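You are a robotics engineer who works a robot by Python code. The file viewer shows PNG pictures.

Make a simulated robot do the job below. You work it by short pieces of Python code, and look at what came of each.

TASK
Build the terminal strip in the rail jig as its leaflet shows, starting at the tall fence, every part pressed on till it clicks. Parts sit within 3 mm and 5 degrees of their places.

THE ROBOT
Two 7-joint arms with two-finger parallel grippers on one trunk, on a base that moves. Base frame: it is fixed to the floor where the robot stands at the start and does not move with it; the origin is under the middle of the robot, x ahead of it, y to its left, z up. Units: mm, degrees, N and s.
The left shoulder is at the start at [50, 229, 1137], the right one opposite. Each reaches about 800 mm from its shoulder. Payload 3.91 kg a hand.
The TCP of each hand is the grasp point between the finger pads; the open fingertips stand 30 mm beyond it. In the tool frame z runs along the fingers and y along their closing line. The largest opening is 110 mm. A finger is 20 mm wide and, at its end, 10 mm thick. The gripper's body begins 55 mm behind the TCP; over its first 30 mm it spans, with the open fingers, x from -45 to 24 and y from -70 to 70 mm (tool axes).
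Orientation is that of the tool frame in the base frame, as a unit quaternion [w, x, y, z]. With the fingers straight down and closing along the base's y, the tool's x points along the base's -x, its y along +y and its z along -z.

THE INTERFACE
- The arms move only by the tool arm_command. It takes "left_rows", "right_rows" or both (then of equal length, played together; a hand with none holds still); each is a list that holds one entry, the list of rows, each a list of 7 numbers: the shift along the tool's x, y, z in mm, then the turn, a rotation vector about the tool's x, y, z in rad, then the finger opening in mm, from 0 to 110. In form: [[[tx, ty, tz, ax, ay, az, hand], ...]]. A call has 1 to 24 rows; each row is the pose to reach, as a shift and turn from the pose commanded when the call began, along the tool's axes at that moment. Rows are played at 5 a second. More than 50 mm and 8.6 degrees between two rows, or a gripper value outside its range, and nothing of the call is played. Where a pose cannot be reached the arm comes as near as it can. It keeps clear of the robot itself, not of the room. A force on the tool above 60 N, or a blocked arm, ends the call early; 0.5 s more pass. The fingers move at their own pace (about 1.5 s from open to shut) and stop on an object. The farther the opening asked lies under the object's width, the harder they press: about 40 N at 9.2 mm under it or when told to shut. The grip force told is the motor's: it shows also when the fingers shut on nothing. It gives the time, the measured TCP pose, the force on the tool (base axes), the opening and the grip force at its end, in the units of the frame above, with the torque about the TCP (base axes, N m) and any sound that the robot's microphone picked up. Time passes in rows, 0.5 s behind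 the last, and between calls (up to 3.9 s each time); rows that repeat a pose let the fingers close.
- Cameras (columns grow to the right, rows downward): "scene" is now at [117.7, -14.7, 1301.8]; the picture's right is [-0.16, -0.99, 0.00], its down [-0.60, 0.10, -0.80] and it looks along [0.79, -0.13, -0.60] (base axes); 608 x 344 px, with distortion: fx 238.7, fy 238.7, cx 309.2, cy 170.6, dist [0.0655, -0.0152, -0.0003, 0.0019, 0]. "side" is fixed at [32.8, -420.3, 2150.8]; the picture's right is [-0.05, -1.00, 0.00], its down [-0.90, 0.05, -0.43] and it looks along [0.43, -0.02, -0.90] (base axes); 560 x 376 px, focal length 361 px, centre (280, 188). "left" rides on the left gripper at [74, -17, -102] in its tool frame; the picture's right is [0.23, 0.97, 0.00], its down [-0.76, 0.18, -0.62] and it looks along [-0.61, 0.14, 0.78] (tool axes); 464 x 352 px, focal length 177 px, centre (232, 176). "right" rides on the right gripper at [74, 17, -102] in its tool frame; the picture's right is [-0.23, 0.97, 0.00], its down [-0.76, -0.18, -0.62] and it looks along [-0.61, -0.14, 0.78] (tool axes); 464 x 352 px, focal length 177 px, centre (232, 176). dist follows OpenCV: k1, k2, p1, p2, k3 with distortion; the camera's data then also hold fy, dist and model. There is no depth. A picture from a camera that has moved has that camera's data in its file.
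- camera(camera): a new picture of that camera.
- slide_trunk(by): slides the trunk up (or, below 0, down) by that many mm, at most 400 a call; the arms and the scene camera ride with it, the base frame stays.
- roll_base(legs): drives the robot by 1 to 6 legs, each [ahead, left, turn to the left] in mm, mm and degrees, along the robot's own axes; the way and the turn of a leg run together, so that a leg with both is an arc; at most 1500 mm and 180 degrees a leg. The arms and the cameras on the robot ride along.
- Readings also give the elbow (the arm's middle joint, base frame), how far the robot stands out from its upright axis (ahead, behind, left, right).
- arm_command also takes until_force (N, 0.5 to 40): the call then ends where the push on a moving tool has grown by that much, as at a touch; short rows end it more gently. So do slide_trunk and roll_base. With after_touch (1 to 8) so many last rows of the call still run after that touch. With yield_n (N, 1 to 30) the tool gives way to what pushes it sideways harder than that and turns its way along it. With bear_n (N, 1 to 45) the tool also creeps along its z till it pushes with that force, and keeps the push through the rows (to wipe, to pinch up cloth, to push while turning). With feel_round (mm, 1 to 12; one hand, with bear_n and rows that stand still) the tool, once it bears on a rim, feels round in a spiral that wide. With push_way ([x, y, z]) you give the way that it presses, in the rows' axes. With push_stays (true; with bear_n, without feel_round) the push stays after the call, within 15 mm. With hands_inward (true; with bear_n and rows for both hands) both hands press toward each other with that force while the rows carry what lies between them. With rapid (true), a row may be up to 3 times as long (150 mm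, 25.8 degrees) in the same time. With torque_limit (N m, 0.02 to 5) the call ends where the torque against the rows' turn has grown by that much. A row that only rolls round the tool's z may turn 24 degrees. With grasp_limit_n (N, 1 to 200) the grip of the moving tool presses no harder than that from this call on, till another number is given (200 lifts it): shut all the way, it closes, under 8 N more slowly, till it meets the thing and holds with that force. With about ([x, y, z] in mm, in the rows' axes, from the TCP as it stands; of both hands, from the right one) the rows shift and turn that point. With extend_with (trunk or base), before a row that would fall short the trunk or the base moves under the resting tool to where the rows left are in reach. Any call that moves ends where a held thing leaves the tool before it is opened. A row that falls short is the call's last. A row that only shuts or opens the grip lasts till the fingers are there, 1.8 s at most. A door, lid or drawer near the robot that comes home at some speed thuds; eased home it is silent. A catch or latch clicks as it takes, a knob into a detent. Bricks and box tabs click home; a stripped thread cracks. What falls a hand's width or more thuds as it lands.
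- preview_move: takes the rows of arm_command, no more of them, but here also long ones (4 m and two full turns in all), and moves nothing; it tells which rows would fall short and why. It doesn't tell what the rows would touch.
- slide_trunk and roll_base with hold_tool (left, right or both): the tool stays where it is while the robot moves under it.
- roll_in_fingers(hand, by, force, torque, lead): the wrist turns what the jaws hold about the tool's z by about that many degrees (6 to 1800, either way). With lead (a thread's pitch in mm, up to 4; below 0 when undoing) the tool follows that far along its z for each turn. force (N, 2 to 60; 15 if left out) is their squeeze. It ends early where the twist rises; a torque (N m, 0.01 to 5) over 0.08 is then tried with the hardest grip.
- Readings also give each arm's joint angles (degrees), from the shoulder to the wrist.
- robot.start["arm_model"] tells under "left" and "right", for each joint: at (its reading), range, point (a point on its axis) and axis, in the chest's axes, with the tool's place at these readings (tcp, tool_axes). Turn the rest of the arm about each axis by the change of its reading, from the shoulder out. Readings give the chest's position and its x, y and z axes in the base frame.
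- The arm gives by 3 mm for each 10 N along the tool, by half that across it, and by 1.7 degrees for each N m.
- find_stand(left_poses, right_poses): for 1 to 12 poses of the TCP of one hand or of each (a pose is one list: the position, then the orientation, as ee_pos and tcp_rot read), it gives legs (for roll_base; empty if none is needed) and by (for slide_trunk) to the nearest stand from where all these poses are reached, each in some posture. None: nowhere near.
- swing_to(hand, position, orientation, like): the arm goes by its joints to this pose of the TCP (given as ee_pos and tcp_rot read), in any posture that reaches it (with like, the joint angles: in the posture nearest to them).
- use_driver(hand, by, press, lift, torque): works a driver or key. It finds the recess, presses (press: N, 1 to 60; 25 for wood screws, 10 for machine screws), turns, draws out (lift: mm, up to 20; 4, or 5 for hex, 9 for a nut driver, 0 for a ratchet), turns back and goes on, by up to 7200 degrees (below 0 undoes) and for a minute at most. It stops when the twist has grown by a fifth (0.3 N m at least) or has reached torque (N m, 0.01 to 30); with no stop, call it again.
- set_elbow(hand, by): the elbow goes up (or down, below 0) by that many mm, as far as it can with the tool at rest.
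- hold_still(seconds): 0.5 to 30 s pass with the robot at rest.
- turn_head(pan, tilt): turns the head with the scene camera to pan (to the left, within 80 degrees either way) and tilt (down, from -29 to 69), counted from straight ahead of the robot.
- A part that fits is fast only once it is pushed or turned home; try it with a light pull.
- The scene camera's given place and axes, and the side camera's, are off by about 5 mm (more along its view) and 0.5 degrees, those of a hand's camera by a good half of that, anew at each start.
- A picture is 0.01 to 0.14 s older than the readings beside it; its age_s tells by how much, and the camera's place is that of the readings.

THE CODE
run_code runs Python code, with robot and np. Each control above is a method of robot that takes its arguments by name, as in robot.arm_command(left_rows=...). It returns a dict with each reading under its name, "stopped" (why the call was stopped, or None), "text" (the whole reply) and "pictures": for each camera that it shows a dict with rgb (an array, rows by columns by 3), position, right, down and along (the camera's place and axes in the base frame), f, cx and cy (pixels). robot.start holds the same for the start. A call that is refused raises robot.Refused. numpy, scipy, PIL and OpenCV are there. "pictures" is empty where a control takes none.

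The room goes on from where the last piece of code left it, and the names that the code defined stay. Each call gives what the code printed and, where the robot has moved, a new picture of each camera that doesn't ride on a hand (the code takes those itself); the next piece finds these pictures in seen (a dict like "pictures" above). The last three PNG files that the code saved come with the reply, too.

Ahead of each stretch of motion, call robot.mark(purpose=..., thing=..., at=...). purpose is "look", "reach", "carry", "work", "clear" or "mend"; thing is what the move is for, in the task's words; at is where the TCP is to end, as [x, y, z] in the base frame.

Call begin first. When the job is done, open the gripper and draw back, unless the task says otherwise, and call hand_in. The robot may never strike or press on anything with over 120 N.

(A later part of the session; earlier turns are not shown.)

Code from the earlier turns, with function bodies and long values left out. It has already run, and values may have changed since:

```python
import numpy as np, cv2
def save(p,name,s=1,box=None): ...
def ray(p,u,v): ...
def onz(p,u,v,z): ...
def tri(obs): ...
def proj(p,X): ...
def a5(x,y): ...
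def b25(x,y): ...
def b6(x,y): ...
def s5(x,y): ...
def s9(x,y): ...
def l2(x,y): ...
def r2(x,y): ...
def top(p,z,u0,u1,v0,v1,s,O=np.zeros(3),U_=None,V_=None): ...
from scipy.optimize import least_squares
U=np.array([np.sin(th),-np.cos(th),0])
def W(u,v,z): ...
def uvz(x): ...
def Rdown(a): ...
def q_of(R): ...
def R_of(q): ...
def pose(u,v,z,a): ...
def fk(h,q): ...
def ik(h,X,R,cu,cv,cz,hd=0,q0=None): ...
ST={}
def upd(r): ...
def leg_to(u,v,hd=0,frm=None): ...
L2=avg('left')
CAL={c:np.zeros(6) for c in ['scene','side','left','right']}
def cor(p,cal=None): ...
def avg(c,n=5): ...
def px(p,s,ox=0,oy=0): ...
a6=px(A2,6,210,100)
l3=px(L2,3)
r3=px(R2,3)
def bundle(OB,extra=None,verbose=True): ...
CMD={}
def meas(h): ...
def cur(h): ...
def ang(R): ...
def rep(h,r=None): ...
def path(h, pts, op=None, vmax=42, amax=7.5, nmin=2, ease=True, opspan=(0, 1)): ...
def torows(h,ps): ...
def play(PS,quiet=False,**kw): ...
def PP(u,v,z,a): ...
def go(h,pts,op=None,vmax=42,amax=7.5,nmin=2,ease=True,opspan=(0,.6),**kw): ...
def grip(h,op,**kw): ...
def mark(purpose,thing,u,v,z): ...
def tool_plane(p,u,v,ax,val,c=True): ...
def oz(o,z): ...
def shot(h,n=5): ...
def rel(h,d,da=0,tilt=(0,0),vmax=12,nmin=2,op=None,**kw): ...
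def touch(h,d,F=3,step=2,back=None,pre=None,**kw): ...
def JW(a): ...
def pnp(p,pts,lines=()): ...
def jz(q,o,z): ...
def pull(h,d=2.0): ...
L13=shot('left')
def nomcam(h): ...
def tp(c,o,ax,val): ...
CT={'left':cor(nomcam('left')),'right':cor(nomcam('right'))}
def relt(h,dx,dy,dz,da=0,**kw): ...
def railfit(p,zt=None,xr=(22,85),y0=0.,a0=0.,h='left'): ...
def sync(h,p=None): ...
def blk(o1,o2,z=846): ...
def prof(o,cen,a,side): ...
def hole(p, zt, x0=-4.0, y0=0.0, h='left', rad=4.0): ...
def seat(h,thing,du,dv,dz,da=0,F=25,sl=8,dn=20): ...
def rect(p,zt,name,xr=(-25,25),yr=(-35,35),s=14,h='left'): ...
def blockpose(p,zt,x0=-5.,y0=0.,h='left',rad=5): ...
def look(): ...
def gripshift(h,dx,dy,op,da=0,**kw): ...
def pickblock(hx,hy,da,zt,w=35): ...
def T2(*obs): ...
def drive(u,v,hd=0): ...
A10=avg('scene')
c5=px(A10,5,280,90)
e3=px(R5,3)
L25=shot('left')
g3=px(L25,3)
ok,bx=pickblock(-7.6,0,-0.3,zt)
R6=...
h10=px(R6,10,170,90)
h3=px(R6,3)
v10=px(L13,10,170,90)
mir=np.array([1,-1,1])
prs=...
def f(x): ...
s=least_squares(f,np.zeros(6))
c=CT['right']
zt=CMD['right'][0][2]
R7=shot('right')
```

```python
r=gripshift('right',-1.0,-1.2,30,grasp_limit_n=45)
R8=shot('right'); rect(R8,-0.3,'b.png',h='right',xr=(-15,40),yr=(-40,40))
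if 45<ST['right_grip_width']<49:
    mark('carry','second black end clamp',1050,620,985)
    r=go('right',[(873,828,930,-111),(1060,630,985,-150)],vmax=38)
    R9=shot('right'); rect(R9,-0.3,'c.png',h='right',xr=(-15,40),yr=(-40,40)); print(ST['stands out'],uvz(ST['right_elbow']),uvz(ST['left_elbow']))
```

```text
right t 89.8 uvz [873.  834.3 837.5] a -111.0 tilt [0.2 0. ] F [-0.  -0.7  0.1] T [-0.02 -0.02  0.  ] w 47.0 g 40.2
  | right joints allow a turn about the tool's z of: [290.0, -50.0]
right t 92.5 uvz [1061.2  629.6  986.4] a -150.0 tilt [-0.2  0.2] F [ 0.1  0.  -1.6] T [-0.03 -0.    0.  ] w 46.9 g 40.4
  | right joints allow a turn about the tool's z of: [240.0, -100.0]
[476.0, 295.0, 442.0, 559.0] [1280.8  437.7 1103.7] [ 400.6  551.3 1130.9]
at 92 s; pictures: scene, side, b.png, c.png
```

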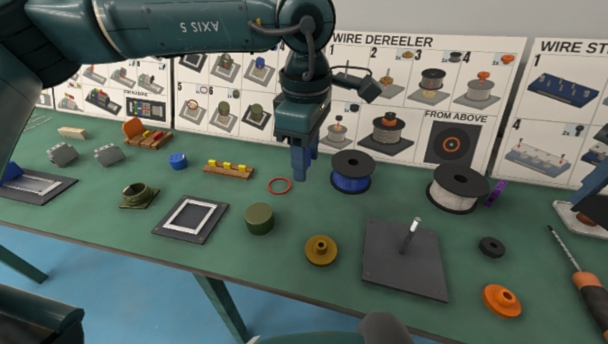

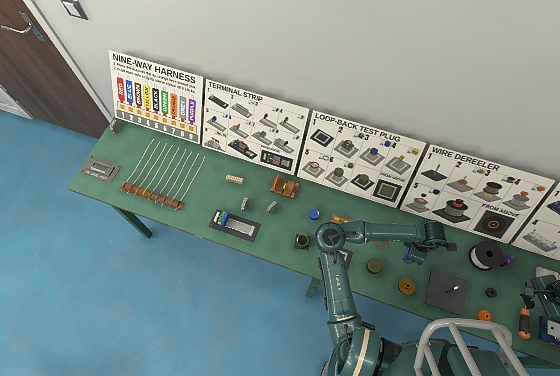

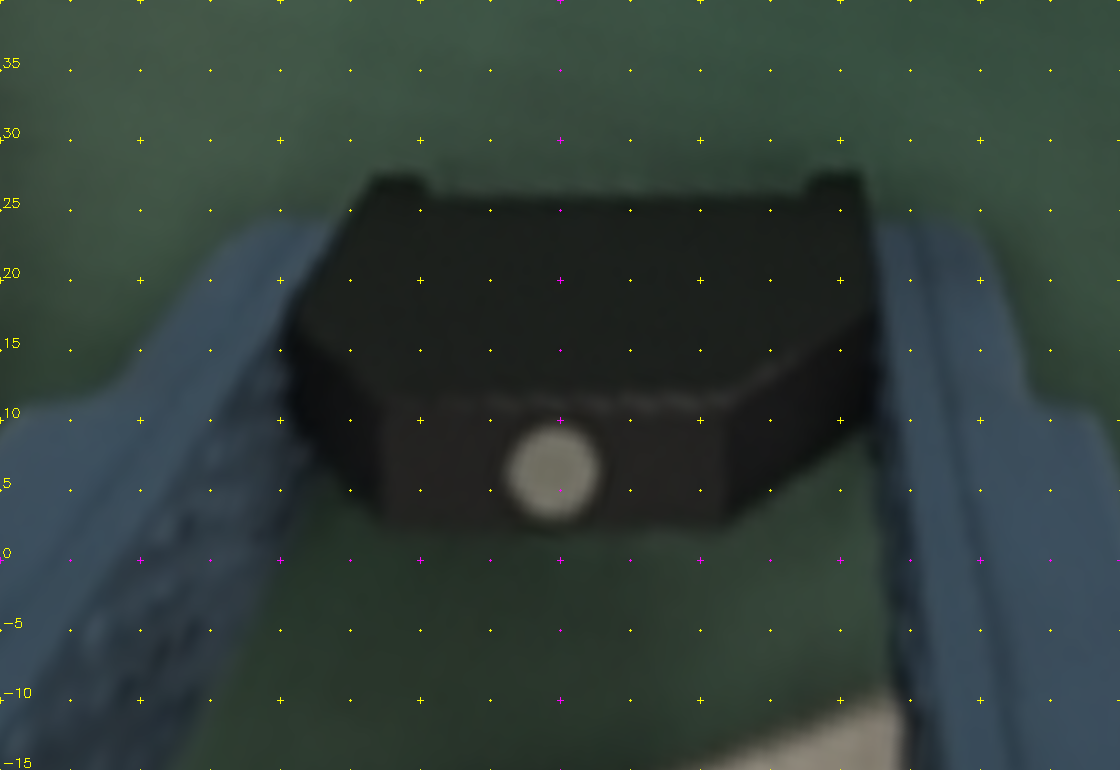

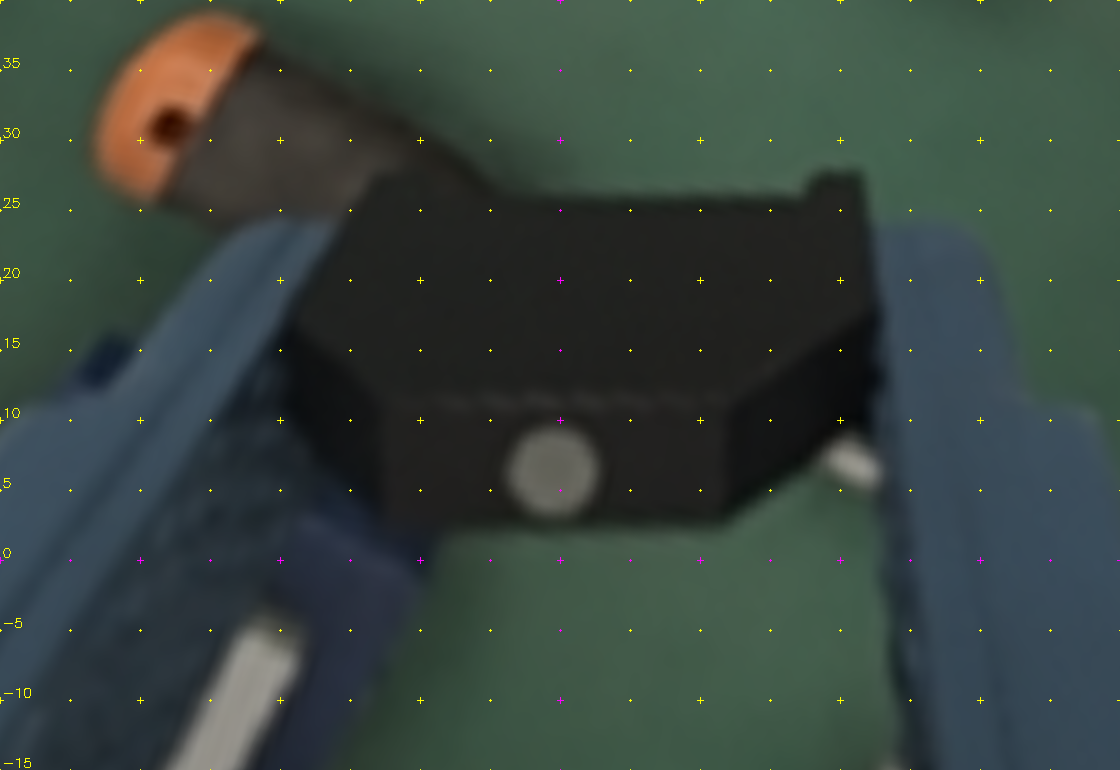

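```python
mark('carry','second blue terminal block',28.3,587,851)
r=drive(160,245)
if not r['stopped']:
    r=go('left',[(37,592,912,0.4),(36,587,867,0.4)],vmax=32)
    L26,ry,ra=look(); hole(L26,-3.7,-5.5); rect(L26,CMD['left'][0][2]-854.6,'b.png',xr=(-50,10))
```

```text
base [157.5 241.5   0. ] 0.40000000000000213
left t 98.3 uvz [ 50.6 660.2 960.2] a -4.6 tilt [-0.1 -0.3] F [0.2 0.4 0.6] T [-0.01  0.02 -0.01] w 50.7 g 39.8
right t 98.3 uvz [429.8 632.6 986. ] a -149.6 tilt [-0.   0.3] F [ 0.7  0.2 -0.6] T [ 0.01 -0.03 -0.02] w 46.9 g 39.7
left t 99.8 uvz [ 37.4 586.5 866.5] a 0.1 tilt [0. 0.] F [-0.5  1.  -0.2] T [ 0.01 -0.04 -0.02] w 50.7 g 39.9
  | left joints allow a turn about the tool's z of: [160.0, -180.0]
rail zt 53.1: y at x=0 -1.26, needs da 0.09; width 35.27..35.13
at [ 37.1 585.8 866.6]
hole at -5.9 0.4 val 58
at 100 s; pictures: scene, side, l.png, b.png
```

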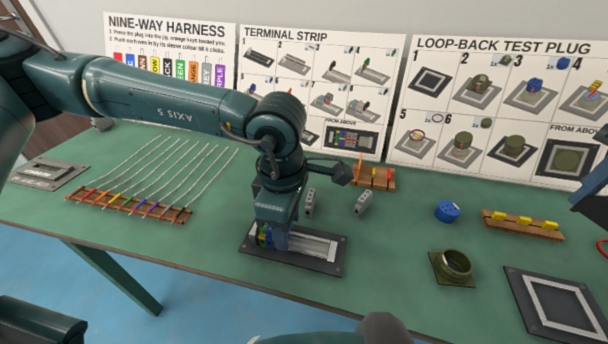

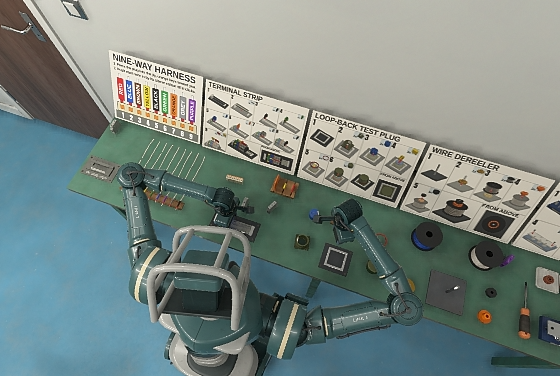

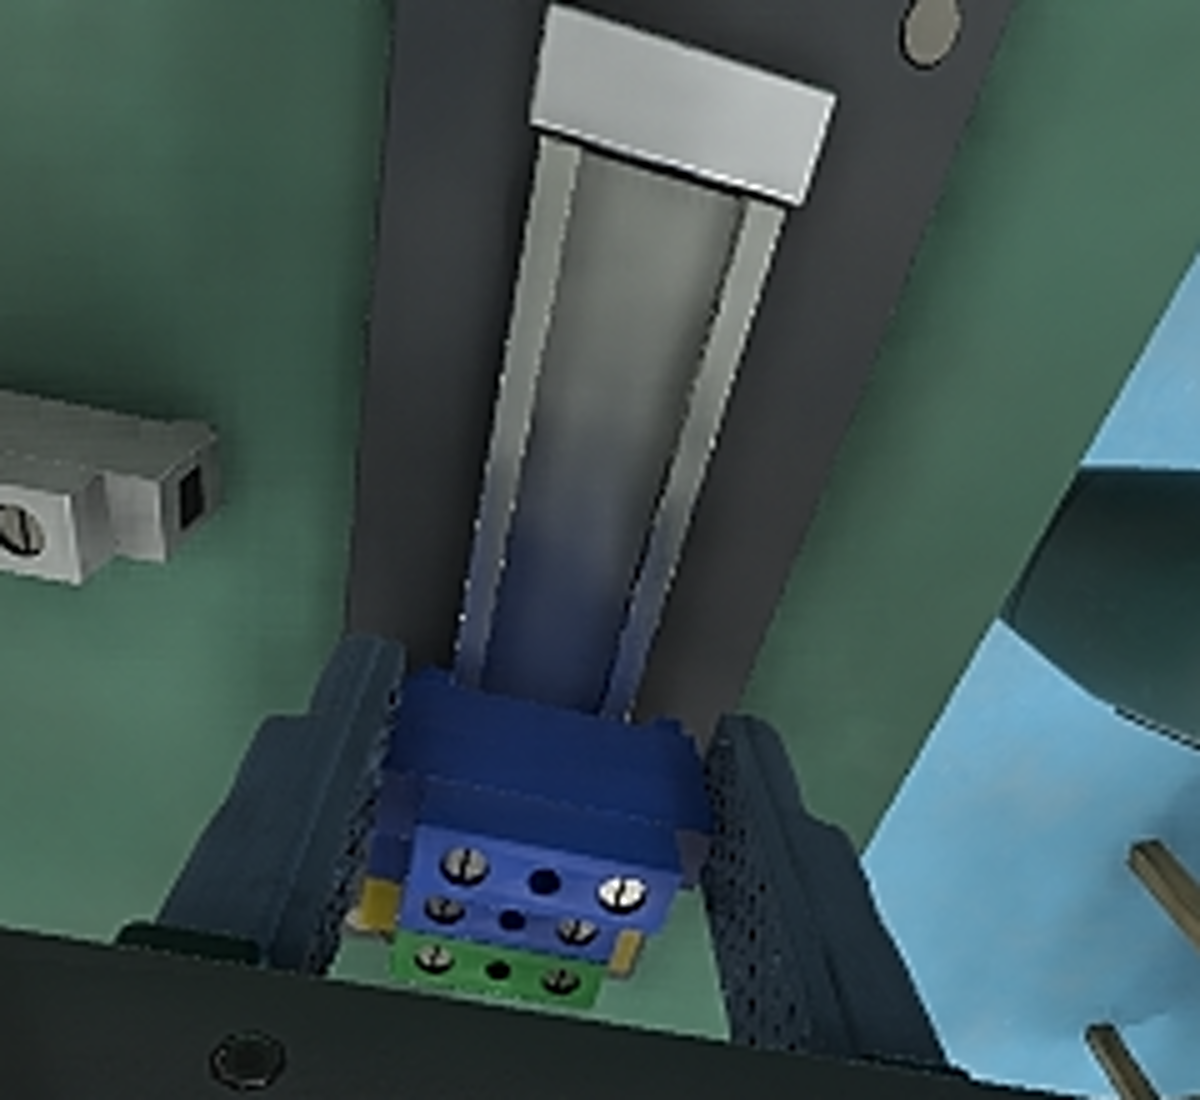

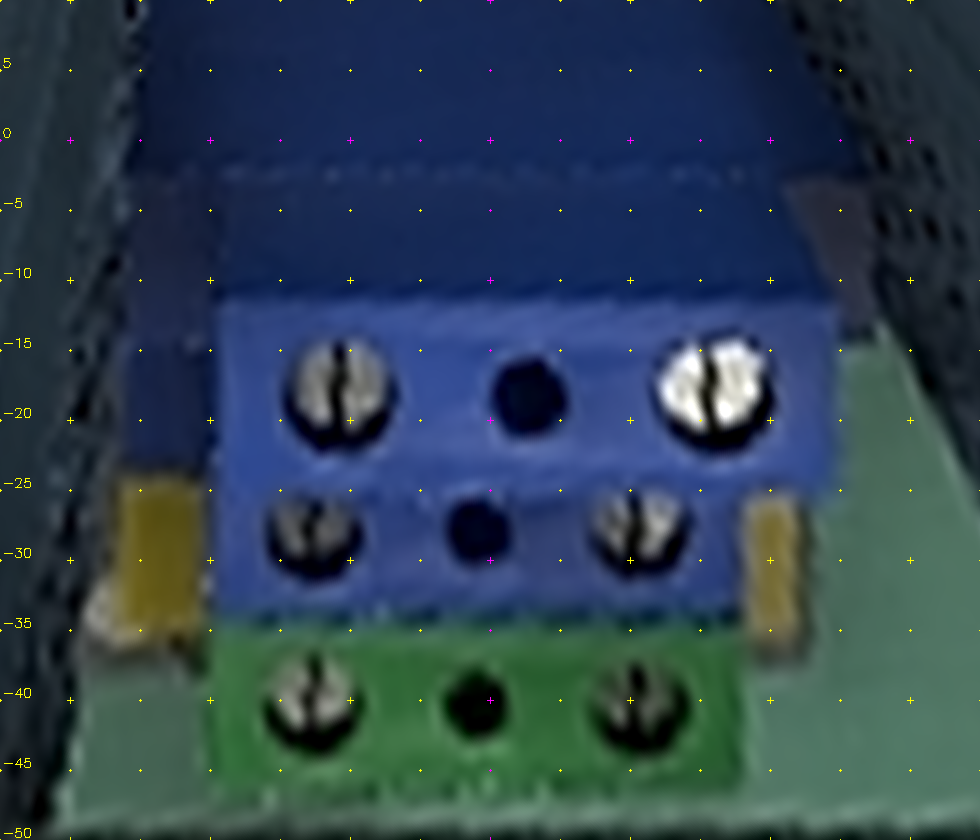

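```python
r=seat('left','second blue terminal block',-6.5,1.35,-6.4,da=0.1)
L27=shot('left'); save(L27,'l.png',5,(120,0,360,220)); railfit(L27,xr=(22,75)); rect(L27,-3.7,'b.png',xr=(-45,10))
save(A10,'a.png',12,(105,105,185,160))
```

```text
left t 101.6 uvz [ 29.1 587.5 860.6] a 0.2 tilt [0.1 0.1] F [ 1.4 -0.  -0.5] T [ 0.01 -0.02  0.06] w 50.7 g 39.9
  STOPPED: stopped in row 6 (left hand): the force on the tool changed by as much as was asked; the commanded pose now lies on the row's line, as far along as the tool got
  | left joints allow a turn about the tool's z of: [160.0, -180.0]
  | stopped in row 6 (left hand): the force on the tool changed by as much as was asked; the commanded pose now lies on the row's line, as far along as the tool got
  cmd [ 29.1 587.1 860.2] 0.5
left t 104.8 uvz [ 28.7 588.4 852.4] a 0.2 tilt [ 0.  -0.2] F [-0.4 -2.1  3.2] T [-0.07  0.04  0.07] w 50.7 g 39.6
  STOPPED: stopped in row 13 (left hand): the force on the tool changed by as much as was asked; the commanded pose now lies on the row's line, as far along as the tool got
  | left joints allow a turn about the tool's z of: [160.0, -180.0]
  | heard: snap
  | stopped in row 13 (left hand): the force on the tool changed by as much as was asked; the commanded pose now lies on the row's line, as far along as the tool got
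  cmd [ 29.2 587.1 852.4] 0.5
rail zt 38.8: y at x=0 -0.08, needs da -0.29; width 35.25..35.47
at 105 s; pictures: scene, side, l.png, b.png, a.png
```

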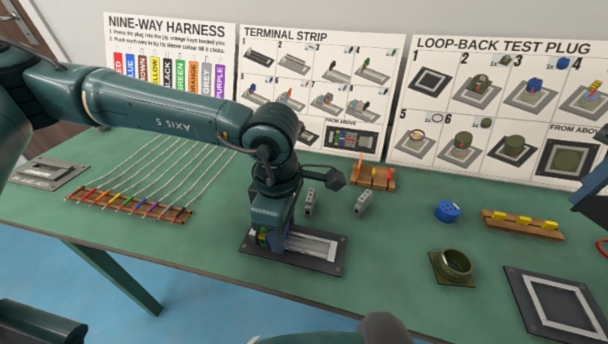

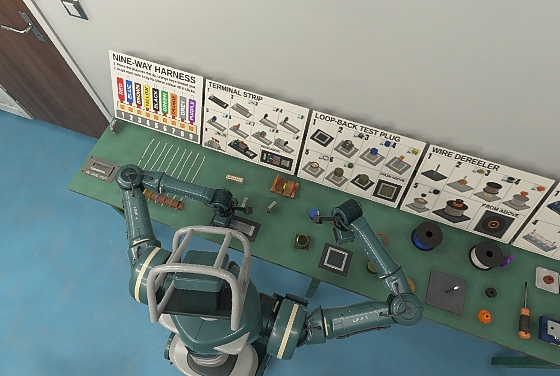

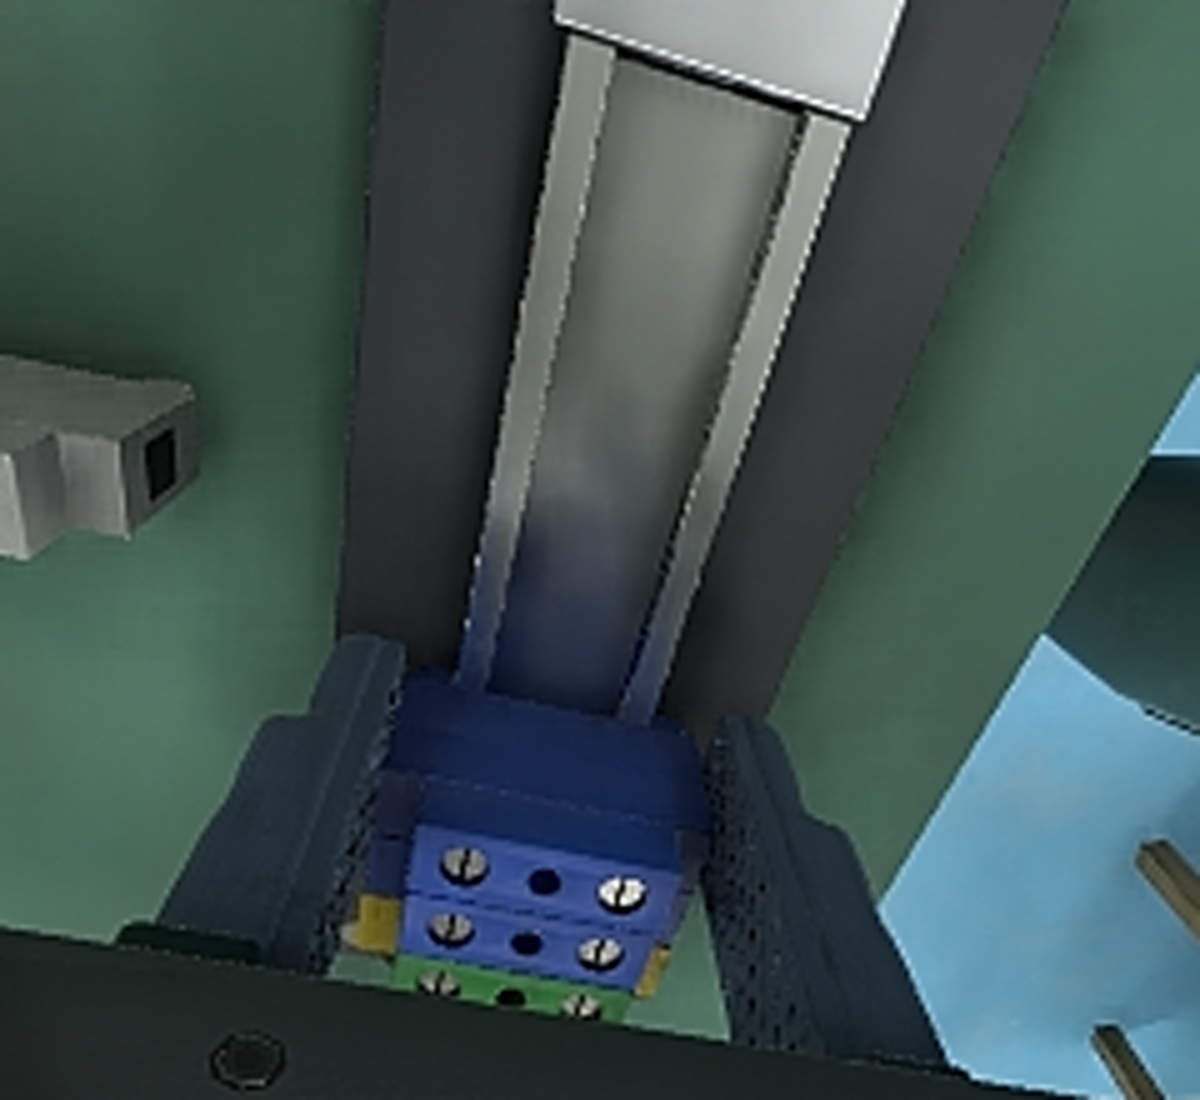

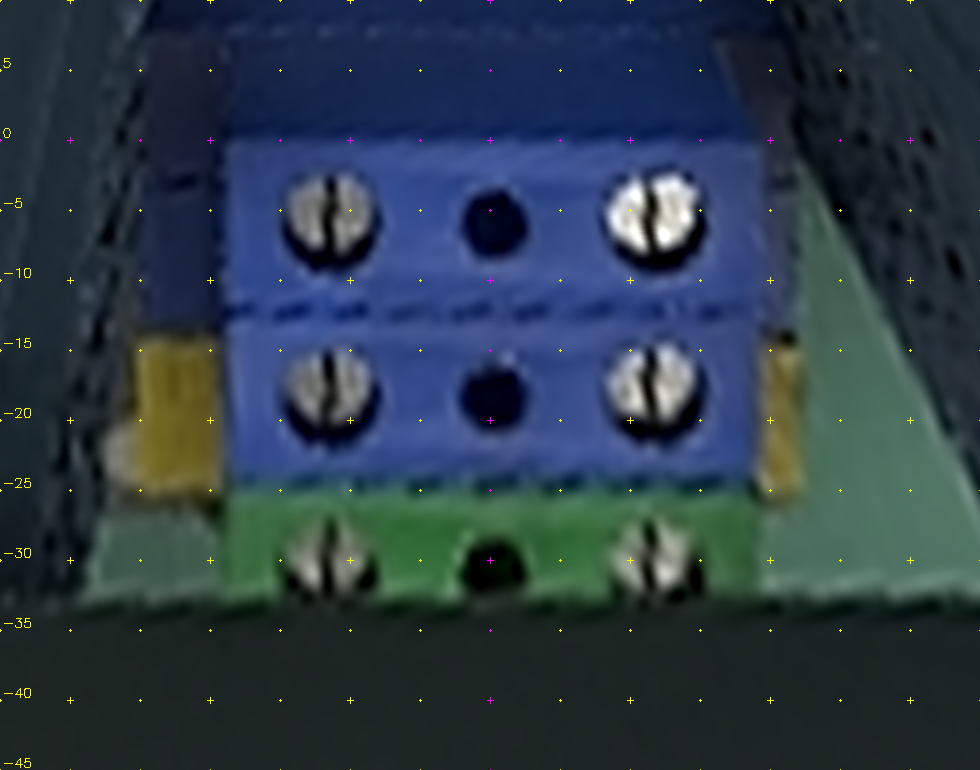

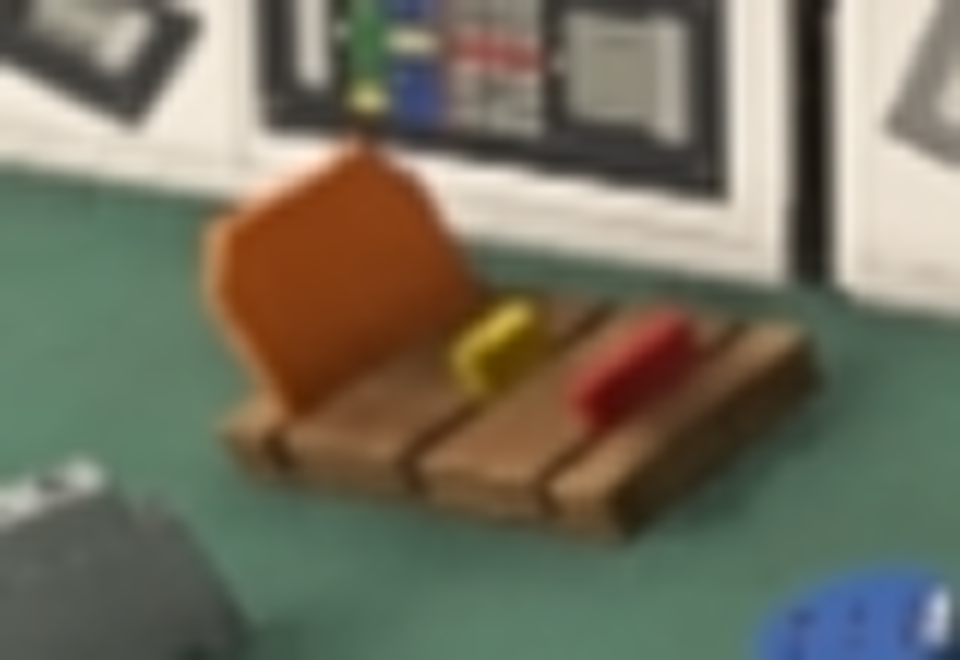

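```python
A11=avg('scene'); save(A11,'a.png',14,(340,145,405,200)); save(L2,'b.png',12,(125,95,200,160))
z12=px(A10,12,105,105)
def ou(o,u):
    a,d=ray(cor(o[0]),o[1],o[2]); return uvz(a+d*(u-a@U)/(d@U))
print(T2(z12(362,143),a6(908,315),l3(521,450)), T2(z12(210,228),l3(520,388)), T2(z12(287,415),a6(881,482),l3(538,352)))
for u in (138,140): print([ou(z12(*q),u).tolist() for q in [(292,415),(215,285),(222,232),(368,148),(410,180),(480,300)]])
print('yellow',T2(z12(520,303),a6(982,405)),T2(z12(460,352),a6(977,440)))
print('red',T2(z12(672,312),a6(1073,408)),T2(z12(572,390),a6(1070,462)))
```

```text
(array([142.8, 829.4, 859.5]), [1.1, 1.2, 0.8]) (array([143.9, 785.7, 861.6]), [1.5, 1.5]) (array([143.9, 778.8, 816.2]), [1.8, 1.8, 0.5])
[[138.0, 785.0, 813.3], [138.0, 785.5, 847.7], [138.0, 793.2, 856.8], [138.0, 834.3, 856.2], [138.0, 839.8, 844.9], [138.0, 841.0, 811.1]]
[[140.0, 783.7, 814.5], [140.0, 784.1, 848.8], [140.0, 791.8, 857.9], [140.0, 832.7, 857.3], [140.0, 838.3, 846.0], [140.0, 839.5, 812.4]]
yellow (array([178.1, 818.2, 829.5]), [0.9, 0.9]) (array([177.7, 798.8, 827.5]), [1.0, 1.0])
red (array([212.8, 825.1, 829.2]), [0.4, 0.4]) (array([212.3, 792.9, 828.1]), [0.1, 0.1])
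at 105 s; pictures: a.png, b.png
```

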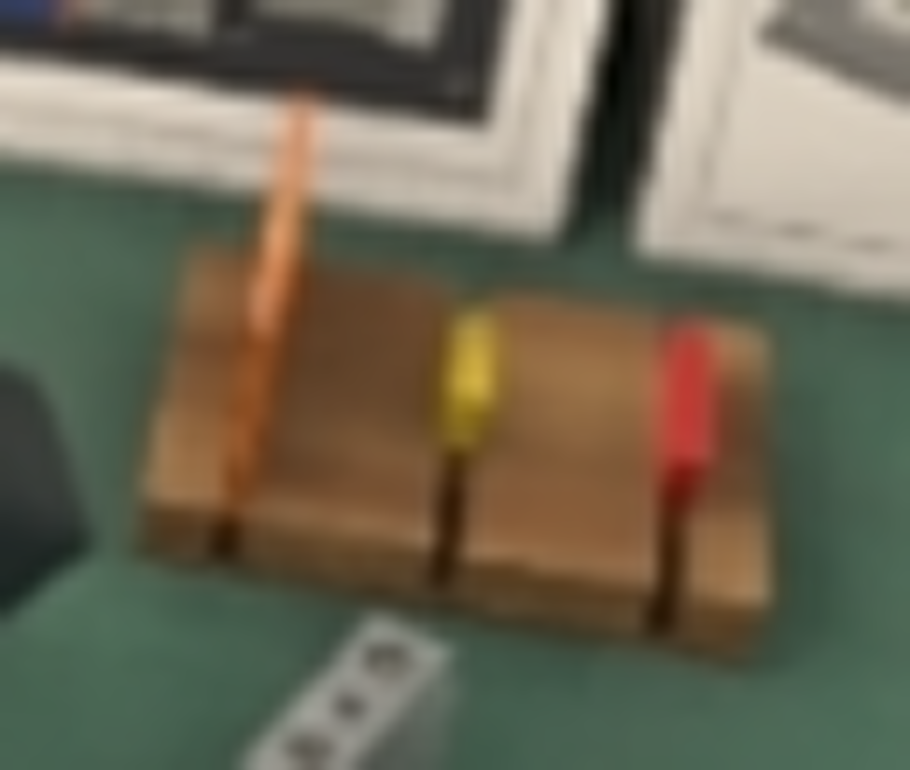

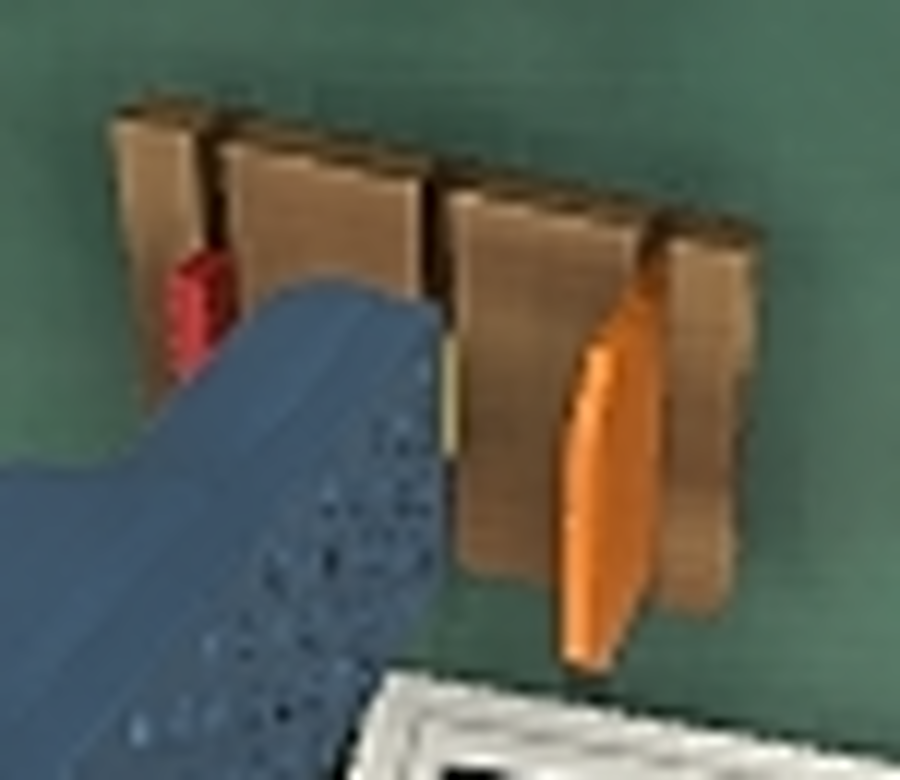

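```python
mark('clear','second blue terminal block',29,587,905)
r=grip('left',62,quiet=True)
mark('reach','orange partition plate',143.3,808.5,866)
r=go('left',[(30,588,906,0.5),(138,796,915,0.4),(143.3,808.5,900,0.4)],op=69,vmax=38)
L28=shot('left'); save(L28,'l.png',5,(120,0,360,220)); sync('left',L28); zt=CMD['left'][0][2]; print(uvz(CMD['left'][0])); rect(L28,zt-860,'b.png',xr=(-15,35),yr=(-40,40))
```

```text
left t 108.2 uvz [142.  809.4 899.1] a 0.5 tilt [0. 0.] F [-0.2 -0.8 -0.2] T [-0.02  0.01  0.  ] w 67.8 g 0.0
  | left joints allow a turn about the tool's z of: [130.0, -210.0]
[141.9 809.3 898.5]
at 108 s; pictures: scene, side, l.png, b.png
```

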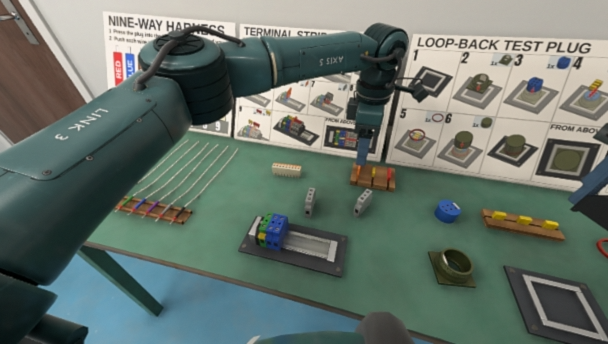

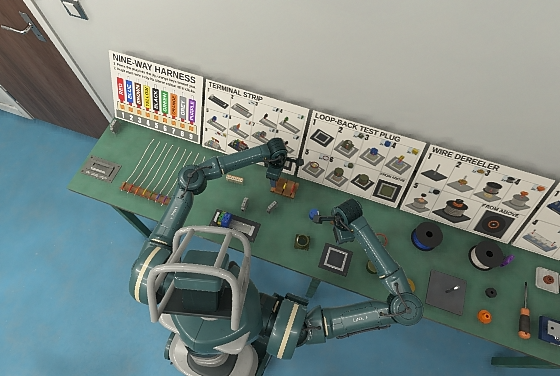

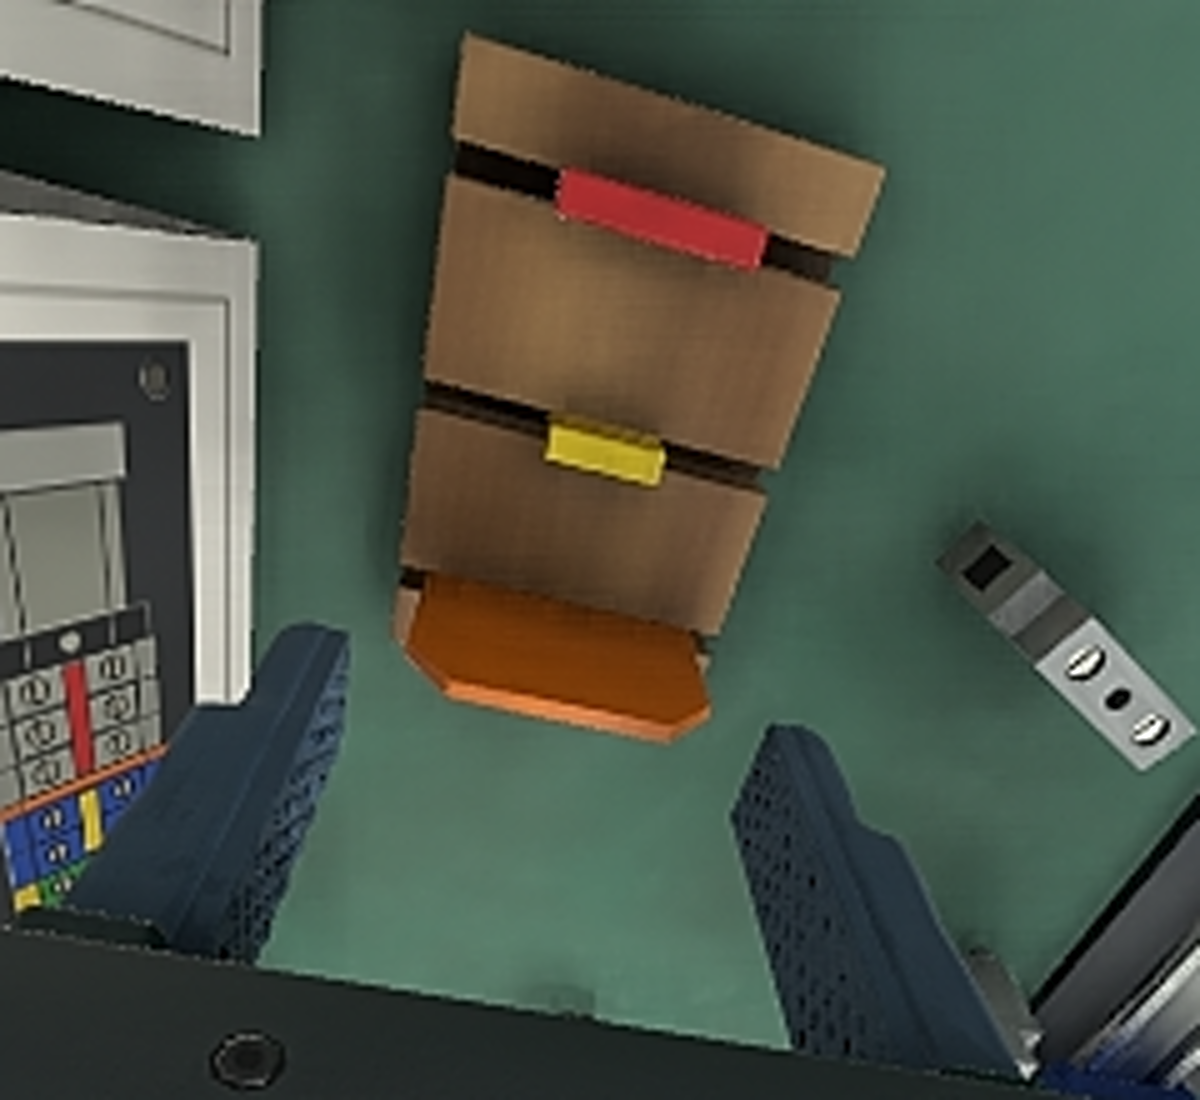

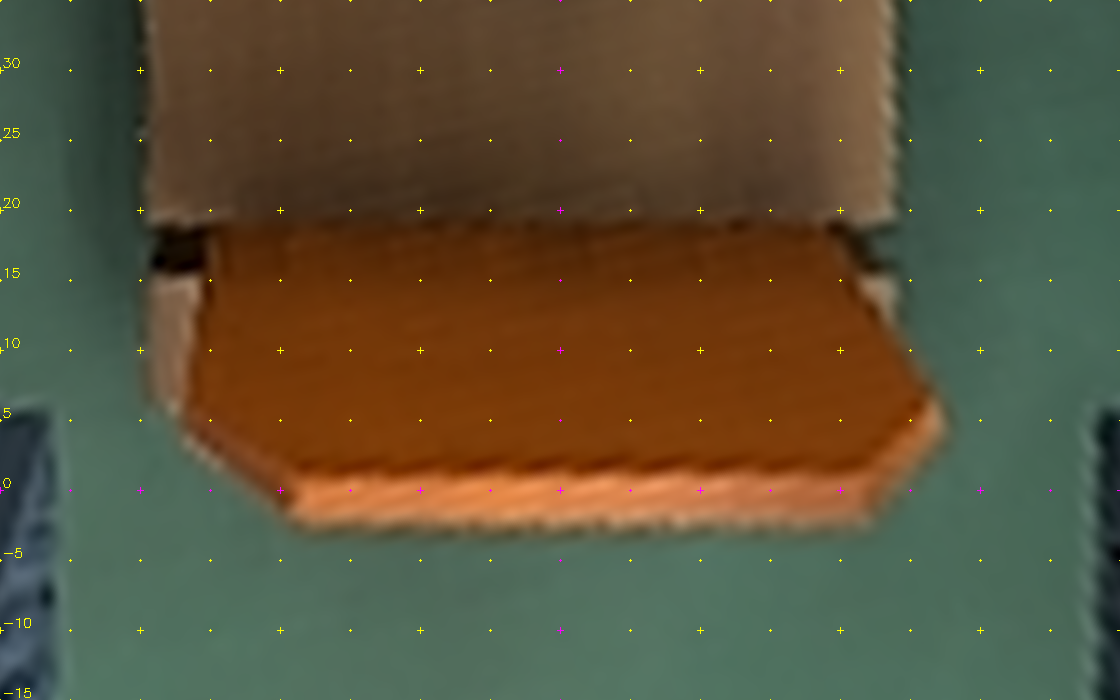

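```python
j5=px(L28,5,120,0); X28,R28=CMD['left']
def tw(o,z,X=X28,R=R28): return uvz(X+R@tp(CT['left'],o,2,X[2]-z))
print('red',[tw(j5(*q),829).tolist() for q in [(565,168),(768,227),(757,269),(556,213)]])
print('yellow',[tw(j5(*q),829).tolist() for q in [(551,426),(666,452),(657,487),(545,458)]])
print('slots',[tw(j5(*q),813).tolist() for q in [(455,139),(450,175),(855,258),(840,291),(425,378),(420,408),(778,468),(767,494)]])
print('g2',[tw(j5(*q),846.2).tolist() for q in [(1118,700),(1092,616),(1036,661),(1143,772),(1197,730)]])
r=relt('left',-0.7,1.2,852-zt,da=0.2,vmax=18)
L29=shot('left'); rect(L29,-8,'b.png',xr=(-15,35),yr=(-40,40)); save(L29,'l.png',5,(120,0,360,220)); sync('left',L29); X29,R29=CMD['left']; print(uvz(X29))
```

```text
red [[214.6, 824.8, 829.0], [215.1, 792.1, 829.0], [209.6, 791.8, 829.0], [209.0, 824.9, 829.0]]
yellow [[179.5, 818.8, 829.0], [180.2, 797.7, 829.0], [174.1, 797.5, 829.0], [174.1, 818.7, 829.0]]
slots [[214.0, 843.1, 813.0], [209.3, 843.2, 813.0], [214.6, 772.7, 813.0], [209.5, 773.2, 813.0], [178.7, 843.1, 813.0], [173.4, 843.3, 813.0], [179.4, 772.7, 813.0], [174.3, 773.0, 813.0]]
g2 [[161.8, 702.0, 846.2], [175.5, 716.9, 846.2], [165.3, 721.9, 846.2], [148.7, 687.0, 846.2], [159.7, 682.8, 846.2]]
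left t 109.3 uvz [141.2 807.5 852.7] a 0.5 tilt [0.1 0.2] F [-0.3  1.4 -0.5] T [ 0.02  0.02 -0.01] w 67.8 g 0.1
  | left joints allow a turn about the tool's z of: [130.0, -210.0]
[141.4 807.8 852.4]
at 109 s; pictures: scene, side, b.png, l.png
```

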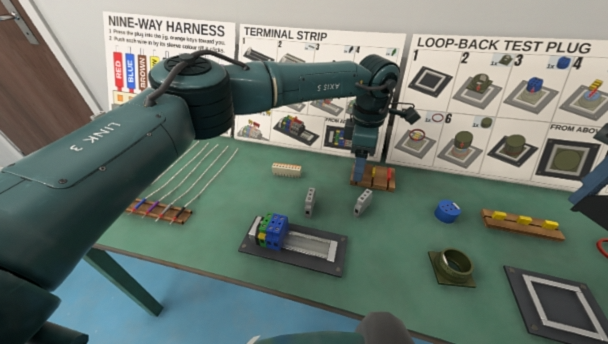

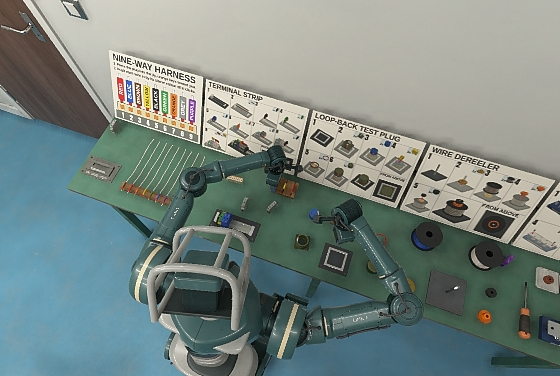

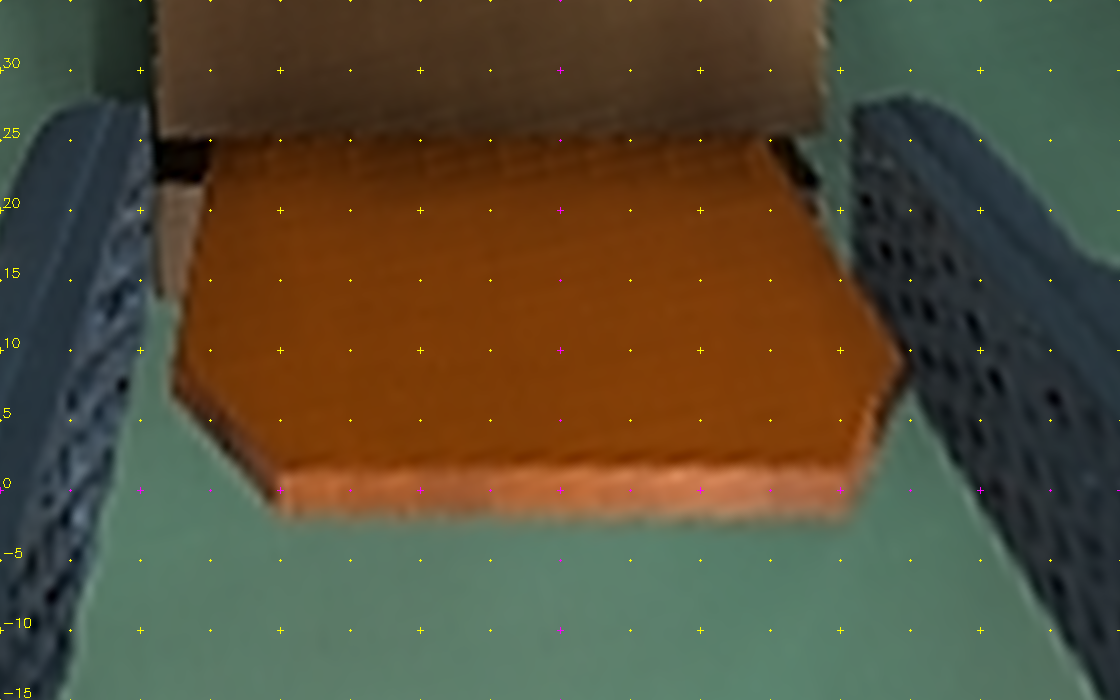

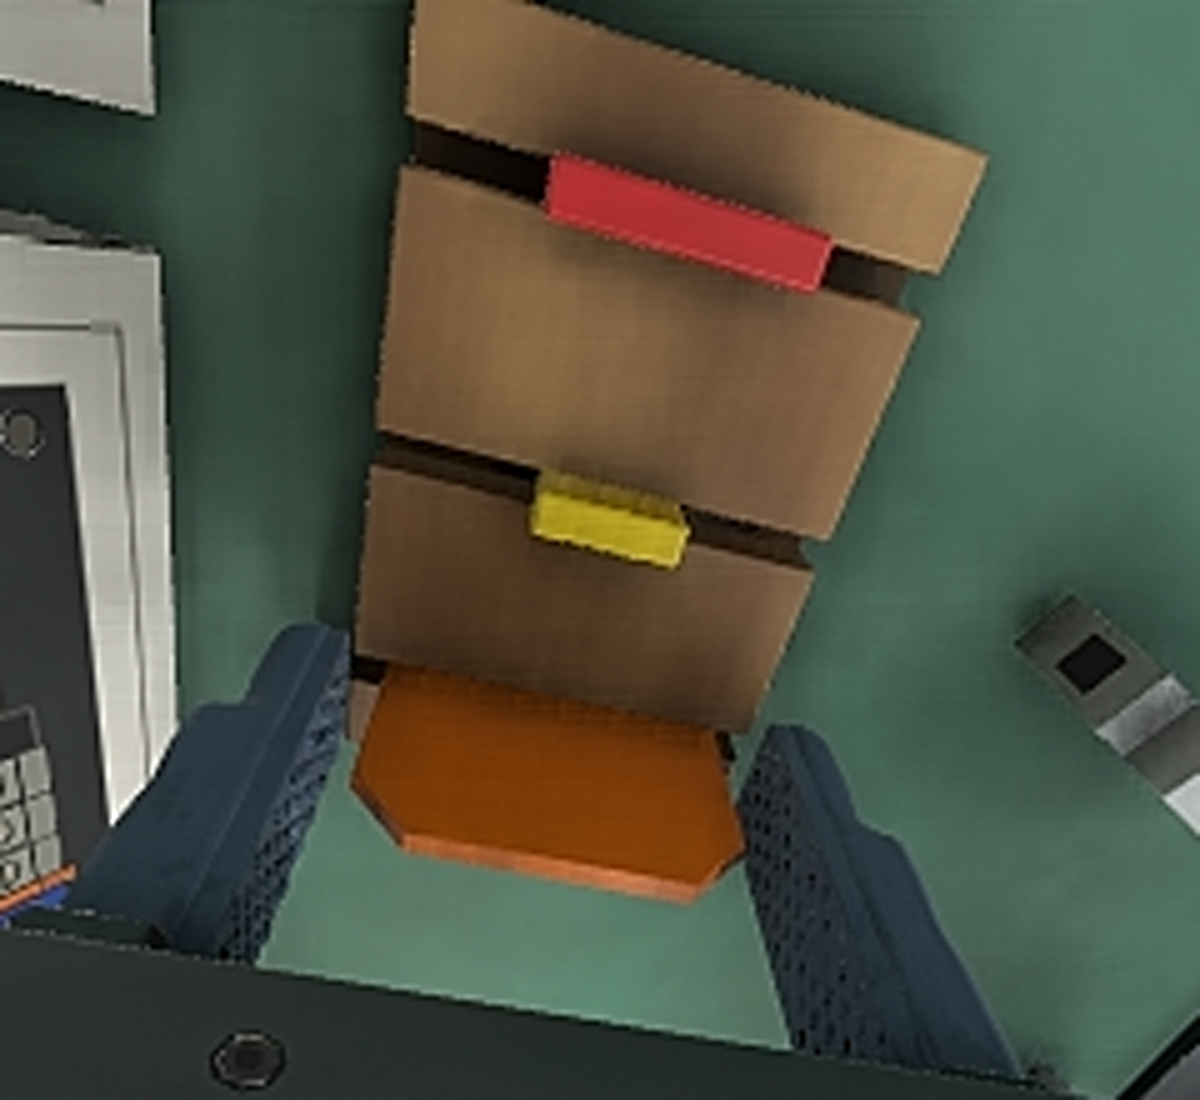

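```python
r=grip('left',45,grasp_limit_n=38)
if 54<ST['left_grip_width']<61:
    mark('carry','orange partition plate',30.7,587,860)
    x=uvz(X29)
    r=go('left',[(x[0],x[1],885,0.6),(x[0]-4,x[1]-10,916,0.6),(42,597,914,0.5),(38,587.5,877,0.5)],vmax=32)
    L30=shot('left'); save(L30,'l.png',5,(120,0,360,220)); railfit(L30,xr=(25,70)); sync('left',L30); print(uvz(CMD['left'][0])); rect(L30,-8,'b.png',xr=(-15,45),yr=(-40,40))
    A9=avg('scene'); save(A9,'a.png',8,(215,170,355,290))
```

```text
left t 110.1 uvz [141.2 807.6 852.6] a 0.5 tilt [0.1 0.2] F [0.5 0.1 0.5] T [0.01 0.02 0.01] w 57.1 g 40.3
  | left_mean force: [0.29, 0.29, -0.02]
  | right_mean force: [-0.13, 0.12, -0.09]
  | left joints allow a turn about the tool's z of: [130.0, -210.0]
left t 112.9 uvz [ 40.  588.3 877.7] a 0.6 tilt [0.1 0.2] F [-0.2  0.4  0.2] T [-0.02  0.01  0.  ] w 57.1 g 39.9
  | left joints allow a turn about the tool's z of: [160.0, -180.0]
rail zt 64.2: y at x=0 -0.13, needs da -0.57; width 35.39..35.18
[ 38.8 588.  877.6]
at 113 s; pictures: scene, side, l.png, b.png, a.png
```

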